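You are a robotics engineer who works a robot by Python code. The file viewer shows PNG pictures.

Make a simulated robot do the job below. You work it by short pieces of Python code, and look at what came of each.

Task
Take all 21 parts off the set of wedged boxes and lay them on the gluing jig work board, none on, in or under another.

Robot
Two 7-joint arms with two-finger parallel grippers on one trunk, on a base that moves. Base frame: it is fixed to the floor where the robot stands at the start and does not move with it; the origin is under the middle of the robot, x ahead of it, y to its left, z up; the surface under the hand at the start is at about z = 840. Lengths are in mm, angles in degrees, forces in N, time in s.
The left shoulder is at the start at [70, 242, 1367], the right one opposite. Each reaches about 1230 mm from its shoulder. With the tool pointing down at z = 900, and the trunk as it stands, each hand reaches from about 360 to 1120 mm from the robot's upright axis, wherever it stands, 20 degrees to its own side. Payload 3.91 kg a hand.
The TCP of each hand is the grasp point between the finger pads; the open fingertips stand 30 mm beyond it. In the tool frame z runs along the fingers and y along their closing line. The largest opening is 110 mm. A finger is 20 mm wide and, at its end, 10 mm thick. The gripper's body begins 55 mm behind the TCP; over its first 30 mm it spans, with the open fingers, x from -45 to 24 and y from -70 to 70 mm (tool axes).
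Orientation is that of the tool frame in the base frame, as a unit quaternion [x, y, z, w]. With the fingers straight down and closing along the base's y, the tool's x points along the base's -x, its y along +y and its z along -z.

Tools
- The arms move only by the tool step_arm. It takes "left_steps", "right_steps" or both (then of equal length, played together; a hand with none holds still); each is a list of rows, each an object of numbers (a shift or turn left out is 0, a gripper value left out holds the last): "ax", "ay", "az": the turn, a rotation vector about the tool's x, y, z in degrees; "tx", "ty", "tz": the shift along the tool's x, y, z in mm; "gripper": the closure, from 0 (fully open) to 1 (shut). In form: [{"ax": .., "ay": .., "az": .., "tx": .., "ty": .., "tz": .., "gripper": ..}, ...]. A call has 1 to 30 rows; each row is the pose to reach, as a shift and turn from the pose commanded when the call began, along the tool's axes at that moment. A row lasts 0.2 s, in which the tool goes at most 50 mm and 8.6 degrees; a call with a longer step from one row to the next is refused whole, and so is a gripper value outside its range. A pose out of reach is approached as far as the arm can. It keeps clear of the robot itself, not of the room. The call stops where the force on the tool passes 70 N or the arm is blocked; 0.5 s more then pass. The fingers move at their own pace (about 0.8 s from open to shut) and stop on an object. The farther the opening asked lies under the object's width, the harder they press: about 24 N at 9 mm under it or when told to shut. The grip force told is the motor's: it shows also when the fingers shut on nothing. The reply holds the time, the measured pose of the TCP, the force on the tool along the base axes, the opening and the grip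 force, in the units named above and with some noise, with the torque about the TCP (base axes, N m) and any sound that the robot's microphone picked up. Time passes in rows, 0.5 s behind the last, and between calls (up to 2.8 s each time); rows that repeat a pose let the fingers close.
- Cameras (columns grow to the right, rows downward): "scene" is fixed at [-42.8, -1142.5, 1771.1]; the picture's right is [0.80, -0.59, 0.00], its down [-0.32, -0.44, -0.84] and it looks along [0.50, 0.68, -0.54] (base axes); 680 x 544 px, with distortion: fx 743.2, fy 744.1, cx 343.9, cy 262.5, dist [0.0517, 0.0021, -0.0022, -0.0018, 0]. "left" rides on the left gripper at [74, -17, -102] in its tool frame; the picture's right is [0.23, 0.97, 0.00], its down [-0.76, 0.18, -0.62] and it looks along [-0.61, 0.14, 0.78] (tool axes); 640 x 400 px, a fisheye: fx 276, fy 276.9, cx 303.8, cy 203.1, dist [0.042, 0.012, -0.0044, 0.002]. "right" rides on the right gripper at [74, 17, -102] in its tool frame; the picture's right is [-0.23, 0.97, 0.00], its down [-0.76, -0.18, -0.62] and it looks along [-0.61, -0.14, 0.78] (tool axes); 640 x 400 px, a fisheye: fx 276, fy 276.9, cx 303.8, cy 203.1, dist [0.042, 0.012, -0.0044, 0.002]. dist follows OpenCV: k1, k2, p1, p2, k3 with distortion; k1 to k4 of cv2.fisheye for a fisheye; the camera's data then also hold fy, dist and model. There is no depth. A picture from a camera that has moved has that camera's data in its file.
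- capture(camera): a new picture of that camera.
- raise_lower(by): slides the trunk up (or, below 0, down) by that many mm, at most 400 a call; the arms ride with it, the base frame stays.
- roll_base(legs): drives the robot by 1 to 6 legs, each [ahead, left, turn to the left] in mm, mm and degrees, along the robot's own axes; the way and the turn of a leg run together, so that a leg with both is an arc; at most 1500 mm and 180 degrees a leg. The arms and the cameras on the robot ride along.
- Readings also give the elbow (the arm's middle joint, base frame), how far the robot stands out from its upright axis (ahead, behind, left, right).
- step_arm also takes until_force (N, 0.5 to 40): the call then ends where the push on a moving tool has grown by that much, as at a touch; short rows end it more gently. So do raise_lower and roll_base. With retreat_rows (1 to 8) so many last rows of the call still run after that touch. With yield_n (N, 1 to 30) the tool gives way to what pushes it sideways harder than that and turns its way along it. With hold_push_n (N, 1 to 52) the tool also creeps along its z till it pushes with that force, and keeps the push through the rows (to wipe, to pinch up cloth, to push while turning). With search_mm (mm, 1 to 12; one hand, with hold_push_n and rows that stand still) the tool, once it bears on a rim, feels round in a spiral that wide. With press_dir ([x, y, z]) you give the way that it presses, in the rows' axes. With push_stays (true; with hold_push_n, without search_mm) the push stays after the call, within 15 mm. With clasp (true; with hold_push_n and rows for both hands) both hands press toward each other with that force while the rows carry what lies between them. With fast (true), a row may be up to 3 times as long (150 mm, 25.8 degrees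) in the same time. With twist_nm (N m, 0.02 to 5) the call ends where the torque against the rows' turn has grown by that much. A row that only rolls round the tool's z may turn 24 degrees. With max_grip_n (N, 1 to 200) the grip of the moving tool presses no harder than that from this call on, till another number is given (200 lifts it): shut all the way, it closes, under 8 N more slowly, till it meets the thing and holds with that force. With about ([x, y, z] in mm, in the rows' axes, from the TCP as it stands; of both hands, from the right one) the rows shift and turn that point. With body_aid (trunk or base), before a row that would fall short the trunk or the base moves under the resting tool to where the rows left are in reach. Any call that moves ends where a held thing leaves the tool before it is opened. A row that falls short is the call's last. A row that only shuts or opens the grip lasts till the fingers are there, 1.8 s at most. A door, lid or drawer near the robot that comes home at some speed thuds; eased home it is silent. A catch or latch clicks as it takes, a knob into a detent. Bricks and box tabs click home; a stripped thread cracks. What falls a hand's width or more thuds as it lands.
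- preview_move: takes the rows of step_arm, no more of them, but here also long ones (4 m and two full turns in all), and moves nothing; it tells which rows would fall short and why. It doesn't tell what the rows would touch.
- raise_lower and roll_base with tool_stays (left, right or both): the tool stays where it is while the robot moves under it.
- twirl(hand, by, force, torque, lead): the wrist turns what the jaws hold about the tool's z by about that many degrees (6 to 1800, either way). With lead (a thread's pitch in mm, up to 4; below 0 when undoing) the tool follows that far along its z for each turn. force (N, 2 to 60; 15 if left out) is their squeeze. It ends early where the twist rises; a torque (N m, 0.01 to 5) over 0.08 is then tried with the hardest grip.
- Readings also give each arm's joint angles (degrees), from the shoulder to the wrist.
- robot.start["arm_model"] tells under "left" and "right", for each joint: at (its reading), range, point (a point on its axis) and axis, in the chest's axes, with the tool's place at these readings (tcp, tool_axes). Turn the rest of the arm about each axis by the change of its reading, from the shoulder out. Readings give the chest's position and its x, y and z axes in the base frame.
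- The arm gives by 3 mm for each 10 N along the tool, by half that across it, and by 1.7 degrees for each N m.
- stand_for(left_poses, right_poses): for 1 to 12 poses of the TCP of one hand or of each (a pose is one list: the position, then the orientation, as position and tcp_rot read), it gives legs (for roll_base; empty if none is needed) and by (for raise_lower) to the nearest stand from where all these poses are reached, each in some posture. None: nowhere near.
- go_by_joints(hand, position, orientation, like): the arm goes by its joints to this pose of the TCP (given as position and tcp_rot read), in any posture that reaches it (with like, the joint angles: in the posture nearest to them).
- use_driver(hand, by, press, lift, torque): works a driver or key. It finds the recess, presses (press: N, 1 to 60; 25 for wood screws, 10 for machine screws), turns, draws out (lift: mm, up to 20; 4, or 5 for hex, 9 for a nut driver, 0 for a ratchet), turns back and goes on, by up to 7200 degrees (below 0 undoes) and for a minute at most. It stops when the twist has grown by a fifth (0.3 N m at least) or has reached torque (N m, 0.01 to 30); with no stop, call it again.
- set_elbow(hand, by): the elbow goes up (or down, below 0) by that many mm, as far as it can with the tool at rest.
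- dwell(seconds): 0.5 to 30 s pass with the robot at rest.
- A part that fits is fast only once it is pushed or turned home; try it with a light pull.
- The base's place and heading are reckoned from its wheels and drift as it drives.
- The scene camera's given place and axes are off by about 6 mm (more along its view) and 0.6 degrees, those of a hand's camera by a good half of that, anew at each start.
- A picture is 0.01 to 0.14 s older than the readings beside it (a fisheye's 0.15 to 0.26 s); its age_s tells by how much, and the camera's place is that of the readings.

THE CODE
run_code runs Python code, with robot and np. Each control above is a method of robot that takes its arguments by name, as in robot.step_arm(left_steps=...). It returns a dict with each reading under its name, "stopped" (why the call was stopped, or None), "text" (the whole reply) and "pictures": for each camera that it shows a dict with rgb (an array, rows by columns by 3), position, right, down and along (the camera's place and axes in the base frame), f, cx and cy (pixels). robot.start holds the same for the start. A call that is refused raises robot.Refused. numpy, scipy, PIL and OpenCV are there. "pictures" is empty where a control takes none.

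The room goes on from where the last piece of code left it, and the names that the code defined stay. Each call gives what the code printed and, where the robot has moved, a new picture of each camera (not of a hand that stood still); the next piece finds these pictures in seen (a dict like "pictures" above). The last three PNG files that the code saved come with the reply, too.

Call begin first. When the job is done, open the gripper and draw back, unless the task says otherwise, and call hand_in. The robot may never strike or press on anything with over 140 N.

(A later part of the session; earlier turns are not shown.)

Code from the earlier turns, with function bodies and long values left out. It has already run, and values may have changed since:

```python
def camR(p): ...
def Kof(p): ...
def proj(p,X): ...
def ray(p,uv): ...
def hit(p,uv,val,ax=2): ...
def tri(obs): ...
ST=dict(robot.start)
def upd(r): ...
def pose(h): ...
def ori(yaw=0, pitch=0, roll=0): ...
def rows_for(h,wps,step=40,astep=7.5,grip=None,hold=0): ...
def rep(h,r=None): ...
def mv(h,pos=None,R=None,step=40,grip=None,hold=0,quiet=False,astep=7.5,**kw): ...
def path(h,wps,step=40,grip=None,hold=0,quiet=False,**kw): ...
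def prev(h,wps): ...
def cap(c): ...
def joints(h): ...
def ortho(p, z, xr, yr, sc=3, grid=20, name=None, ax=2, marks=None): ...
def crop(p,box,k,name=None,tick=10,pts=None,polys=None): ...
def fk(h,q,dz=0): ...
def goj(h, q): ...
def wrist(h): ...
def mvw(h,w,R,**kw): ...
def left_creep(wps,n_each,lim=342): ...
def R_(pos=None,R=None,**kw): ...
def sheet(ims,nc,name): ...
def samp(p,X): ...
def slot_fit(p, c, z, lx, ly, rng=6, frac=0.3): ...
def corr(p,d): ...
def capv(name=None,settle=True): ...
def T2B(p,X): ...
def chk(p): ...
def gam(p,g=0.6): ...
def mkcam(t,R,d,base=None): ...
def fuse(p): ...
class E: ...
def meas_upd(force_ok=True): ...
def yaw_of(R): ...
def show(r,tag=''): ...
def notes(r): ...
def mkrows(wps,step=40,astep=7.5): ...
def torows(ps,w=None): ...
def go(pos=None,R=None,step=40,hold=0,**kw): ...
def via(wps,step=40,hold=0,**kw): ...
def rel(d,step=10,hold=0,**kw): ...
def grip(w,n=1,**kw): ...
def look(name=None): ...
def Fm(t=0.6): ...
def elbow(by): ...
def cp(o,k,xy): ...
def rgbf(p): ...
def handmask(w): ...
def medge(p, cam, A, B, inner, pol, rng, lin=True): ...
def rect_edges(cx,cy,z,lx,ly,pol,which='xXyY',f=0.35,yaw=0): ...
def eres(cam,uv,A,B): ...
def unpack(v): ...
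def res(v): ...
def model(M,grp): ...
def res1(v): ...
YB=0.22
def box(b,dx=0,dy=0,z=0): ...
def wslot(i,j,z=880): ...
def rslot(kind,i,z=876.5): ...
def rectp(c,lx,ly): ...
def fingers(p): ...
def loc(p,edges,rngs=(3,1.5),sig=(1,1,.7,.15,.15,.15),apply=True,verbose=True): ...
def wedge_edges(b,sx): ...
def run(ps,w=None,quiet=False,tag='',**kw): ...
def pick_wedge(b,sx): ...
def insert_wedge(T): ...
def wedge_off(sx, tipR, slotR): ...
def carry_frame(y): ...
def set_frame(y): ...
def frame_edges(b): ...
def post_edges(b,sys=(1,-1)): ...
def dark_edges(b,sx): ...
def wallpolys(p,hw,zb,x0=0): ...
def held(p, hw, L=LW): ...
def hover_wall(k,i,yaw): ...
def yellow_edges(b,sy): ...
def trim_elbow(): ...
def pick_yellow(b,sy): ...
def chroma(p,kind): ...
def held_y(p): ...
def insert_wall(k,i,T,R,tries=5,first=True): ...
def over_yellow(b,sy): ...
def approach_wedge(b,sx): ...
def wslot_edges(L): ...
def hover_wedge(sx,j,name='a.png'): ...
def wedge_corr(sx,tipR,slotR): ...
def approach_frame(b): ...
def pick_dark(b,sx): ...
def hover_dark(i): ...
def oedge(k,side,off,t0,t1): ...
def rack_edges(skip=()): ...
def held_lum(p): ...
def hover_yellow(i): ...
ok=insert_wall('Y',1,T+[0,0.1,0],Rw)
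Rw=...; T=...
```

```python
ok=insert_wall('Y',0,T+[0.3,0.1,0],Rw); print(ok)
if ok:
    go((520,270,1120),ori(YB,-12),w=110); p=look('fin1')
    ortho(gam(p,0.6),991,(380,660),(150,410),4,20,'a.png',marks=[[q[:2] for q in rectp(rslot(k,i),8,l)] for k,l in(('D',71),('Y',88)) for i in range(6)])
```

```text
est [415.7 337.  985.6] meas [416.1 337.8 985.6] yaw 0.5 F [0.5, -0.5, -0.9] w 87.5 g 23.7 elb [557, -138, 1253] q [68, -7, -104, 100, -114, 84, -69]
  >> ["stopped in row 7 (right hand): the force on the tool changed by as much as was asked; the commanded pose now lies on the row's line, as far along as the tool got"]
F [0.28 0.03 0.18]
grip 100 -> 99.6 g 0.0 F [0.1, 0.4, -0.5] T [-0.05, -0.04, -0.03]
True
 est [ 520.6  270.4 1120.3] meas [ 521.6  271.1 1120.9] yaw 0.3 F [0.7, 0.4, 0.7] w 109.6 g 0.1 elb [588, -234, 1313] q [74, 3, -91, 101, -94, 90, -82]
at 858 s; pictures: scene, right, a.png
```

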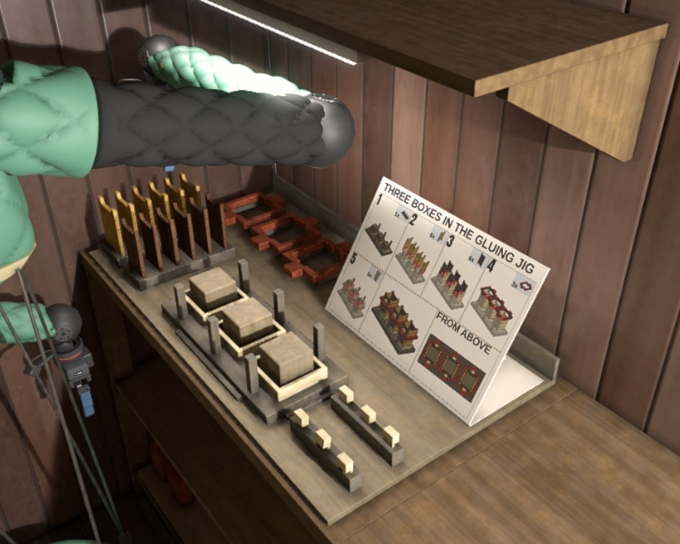

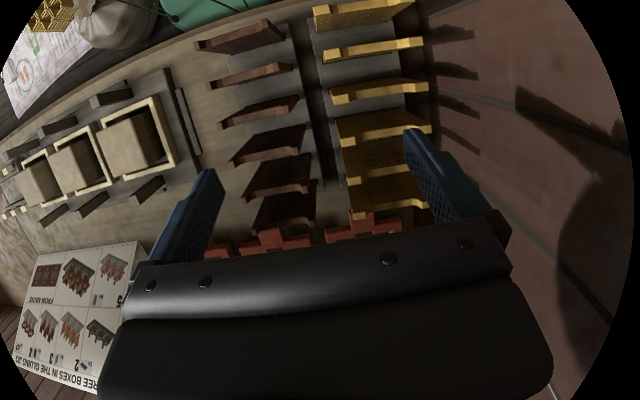

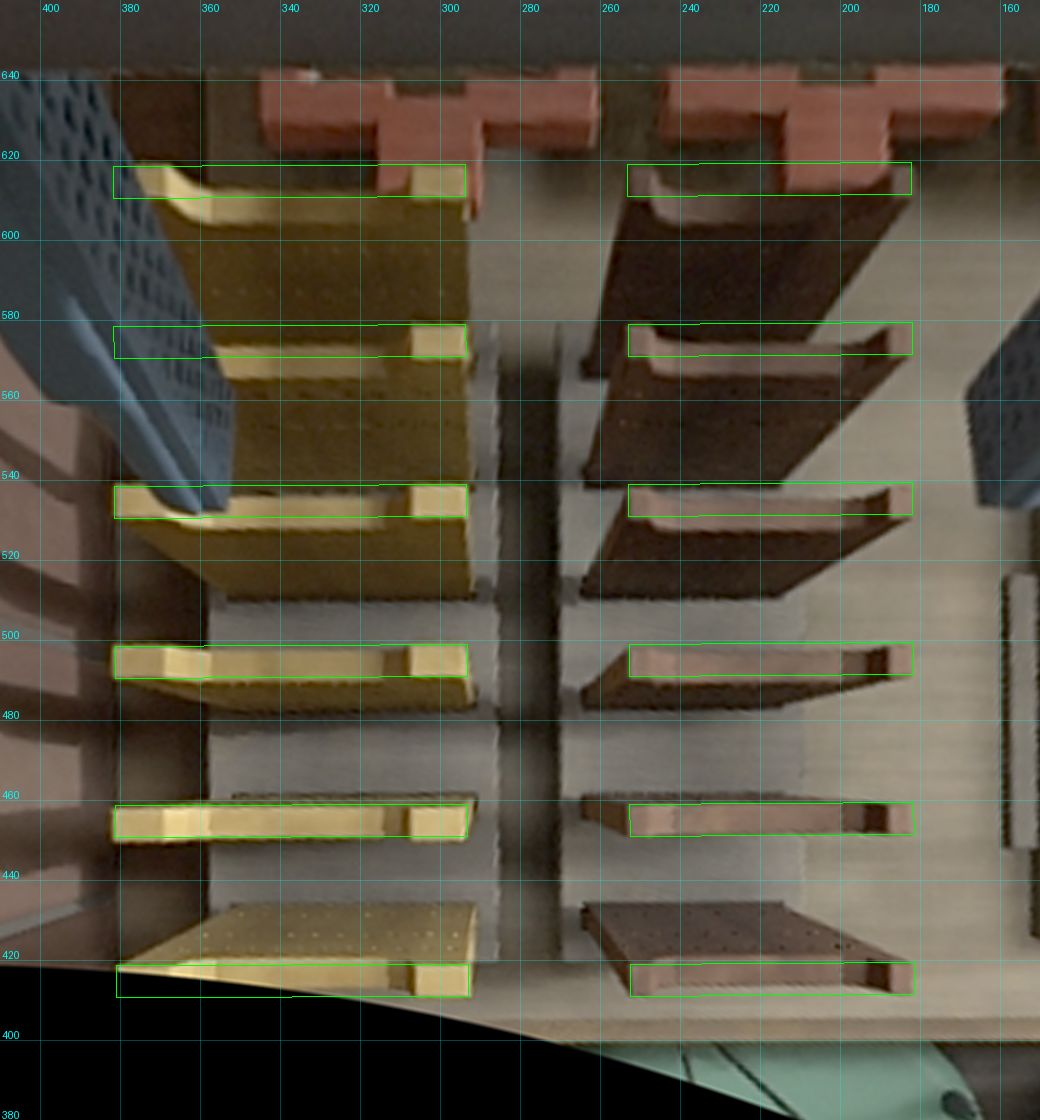

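```python
go((720,165,1130),ori(YB,-8)); p=look('fin2'); a=ortho(gam(p,0.6),878,(660,880),(-70,400),3,20)
via([((560,0,1130),ori(YB,-10)),((520,-440,1110),ori(YB,-12))]); p=look('fin3'); b=ortho(gam(p,0.7),904,(400,570),(-560,-90),3,20)
sheet([a,b],1,'a.png')
go((430,-640,1150),ori(0,0)); upd(robot.dwell(seconds=3))
sc=cap('scene'); crop(sc,(70,150,570,530),3,'b.png',tick=0); print(ST['right_grip_width'],ST['left_grip_width'],ST['left_position'])
```

```text
est [ 718.5  164.8 1129. ] meas [ 717.1  164.7 1128. ] yaw 0.3 F [0.5, -0.3, -0.2] w 109.6 g 0.1 elb [594, -315, 1348] q [78, 12, -90, 89, -94, 90, -103]
 est [ 518.9 -439.9 1108.9] meas [ 518.  -439.9 1108. ] yaw 0.2 F [-0.2, 0.5, 0.2] w 109.6 g 0.1 elb [198, -768, 1417] q [70, 79, -89, 125, -95, 85, -134]
 est [ 428.5 -639.6 1150.1] meas [ 427.2 -639.3 1150.1] yaw -0.0 F [0.1, 0.3, 1.0] w 109.6 g 0.0 elb [-32, -774, 1494] q [71, 105, -89, 126, -97, 73, -158]
109.6 109.9 [240.2, 251.2, 601.3]
at 871 s; pictures: scene, right, a.png, b.png
```

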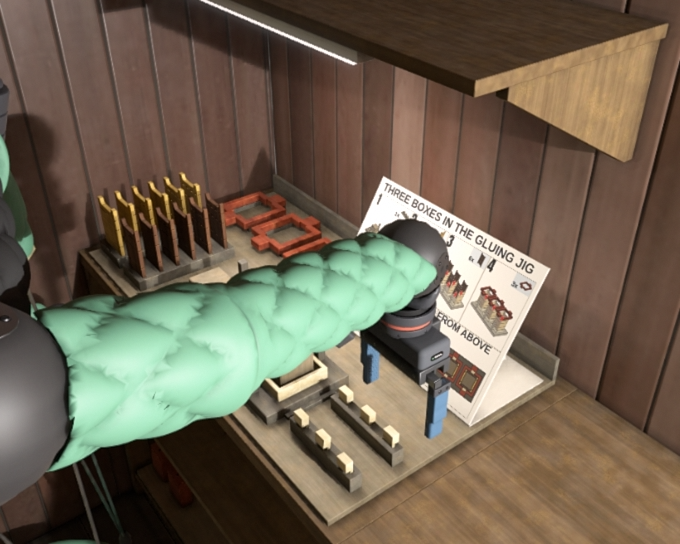

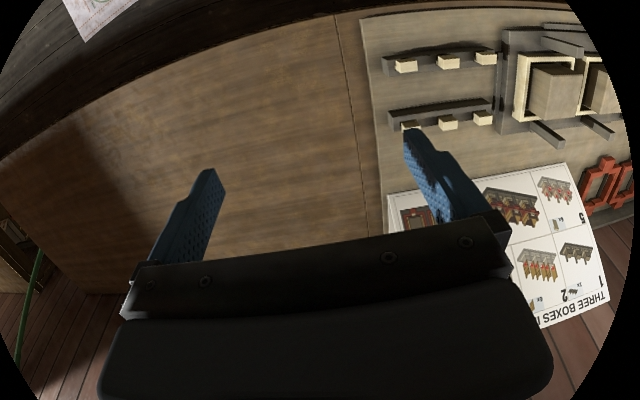

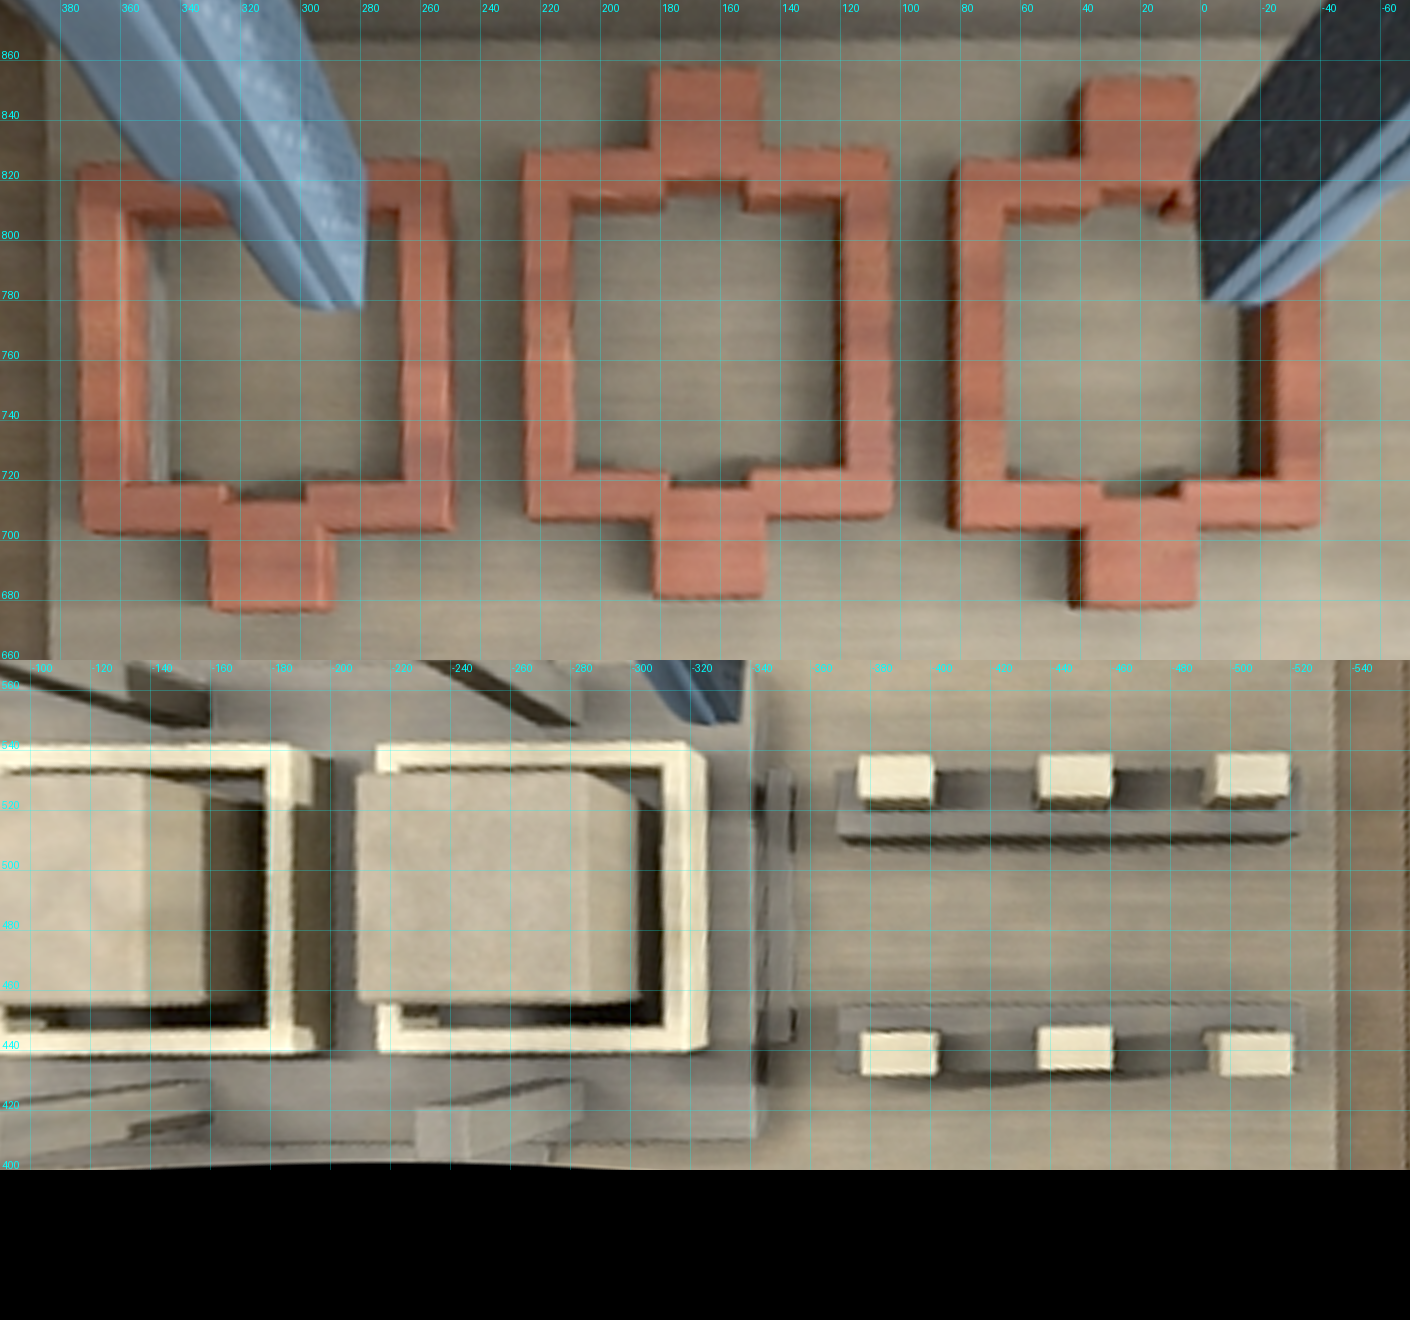

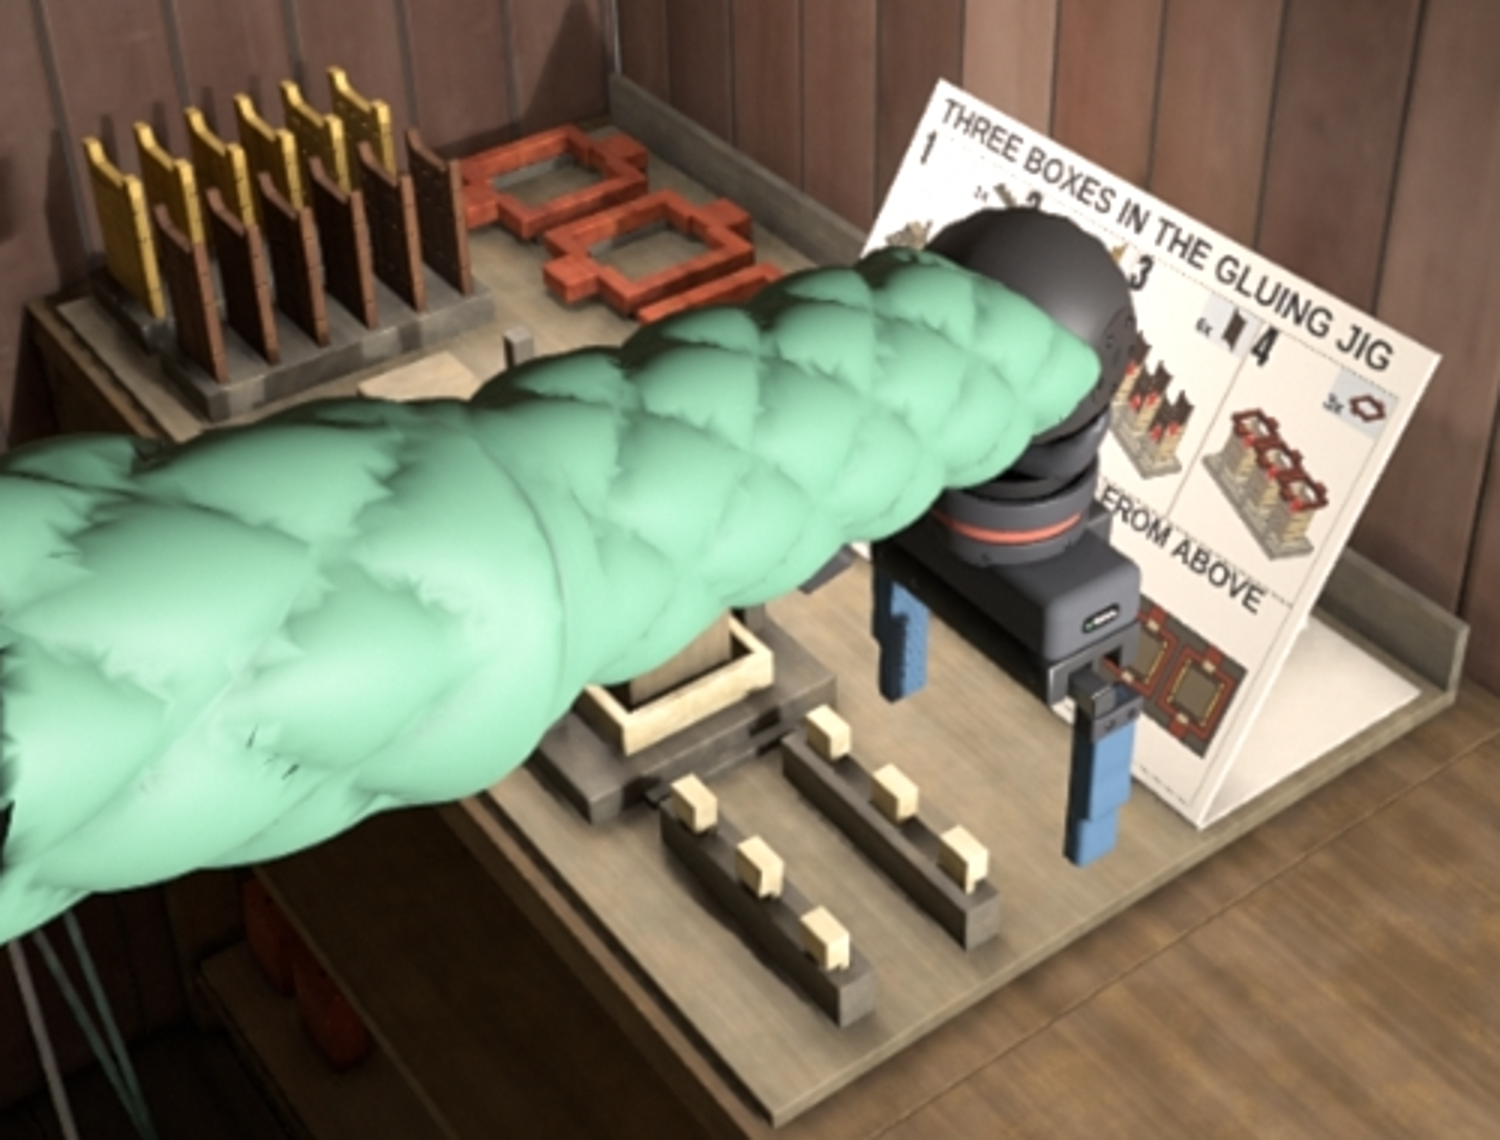

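Request:
hand_in()

```text
Handed in.
```

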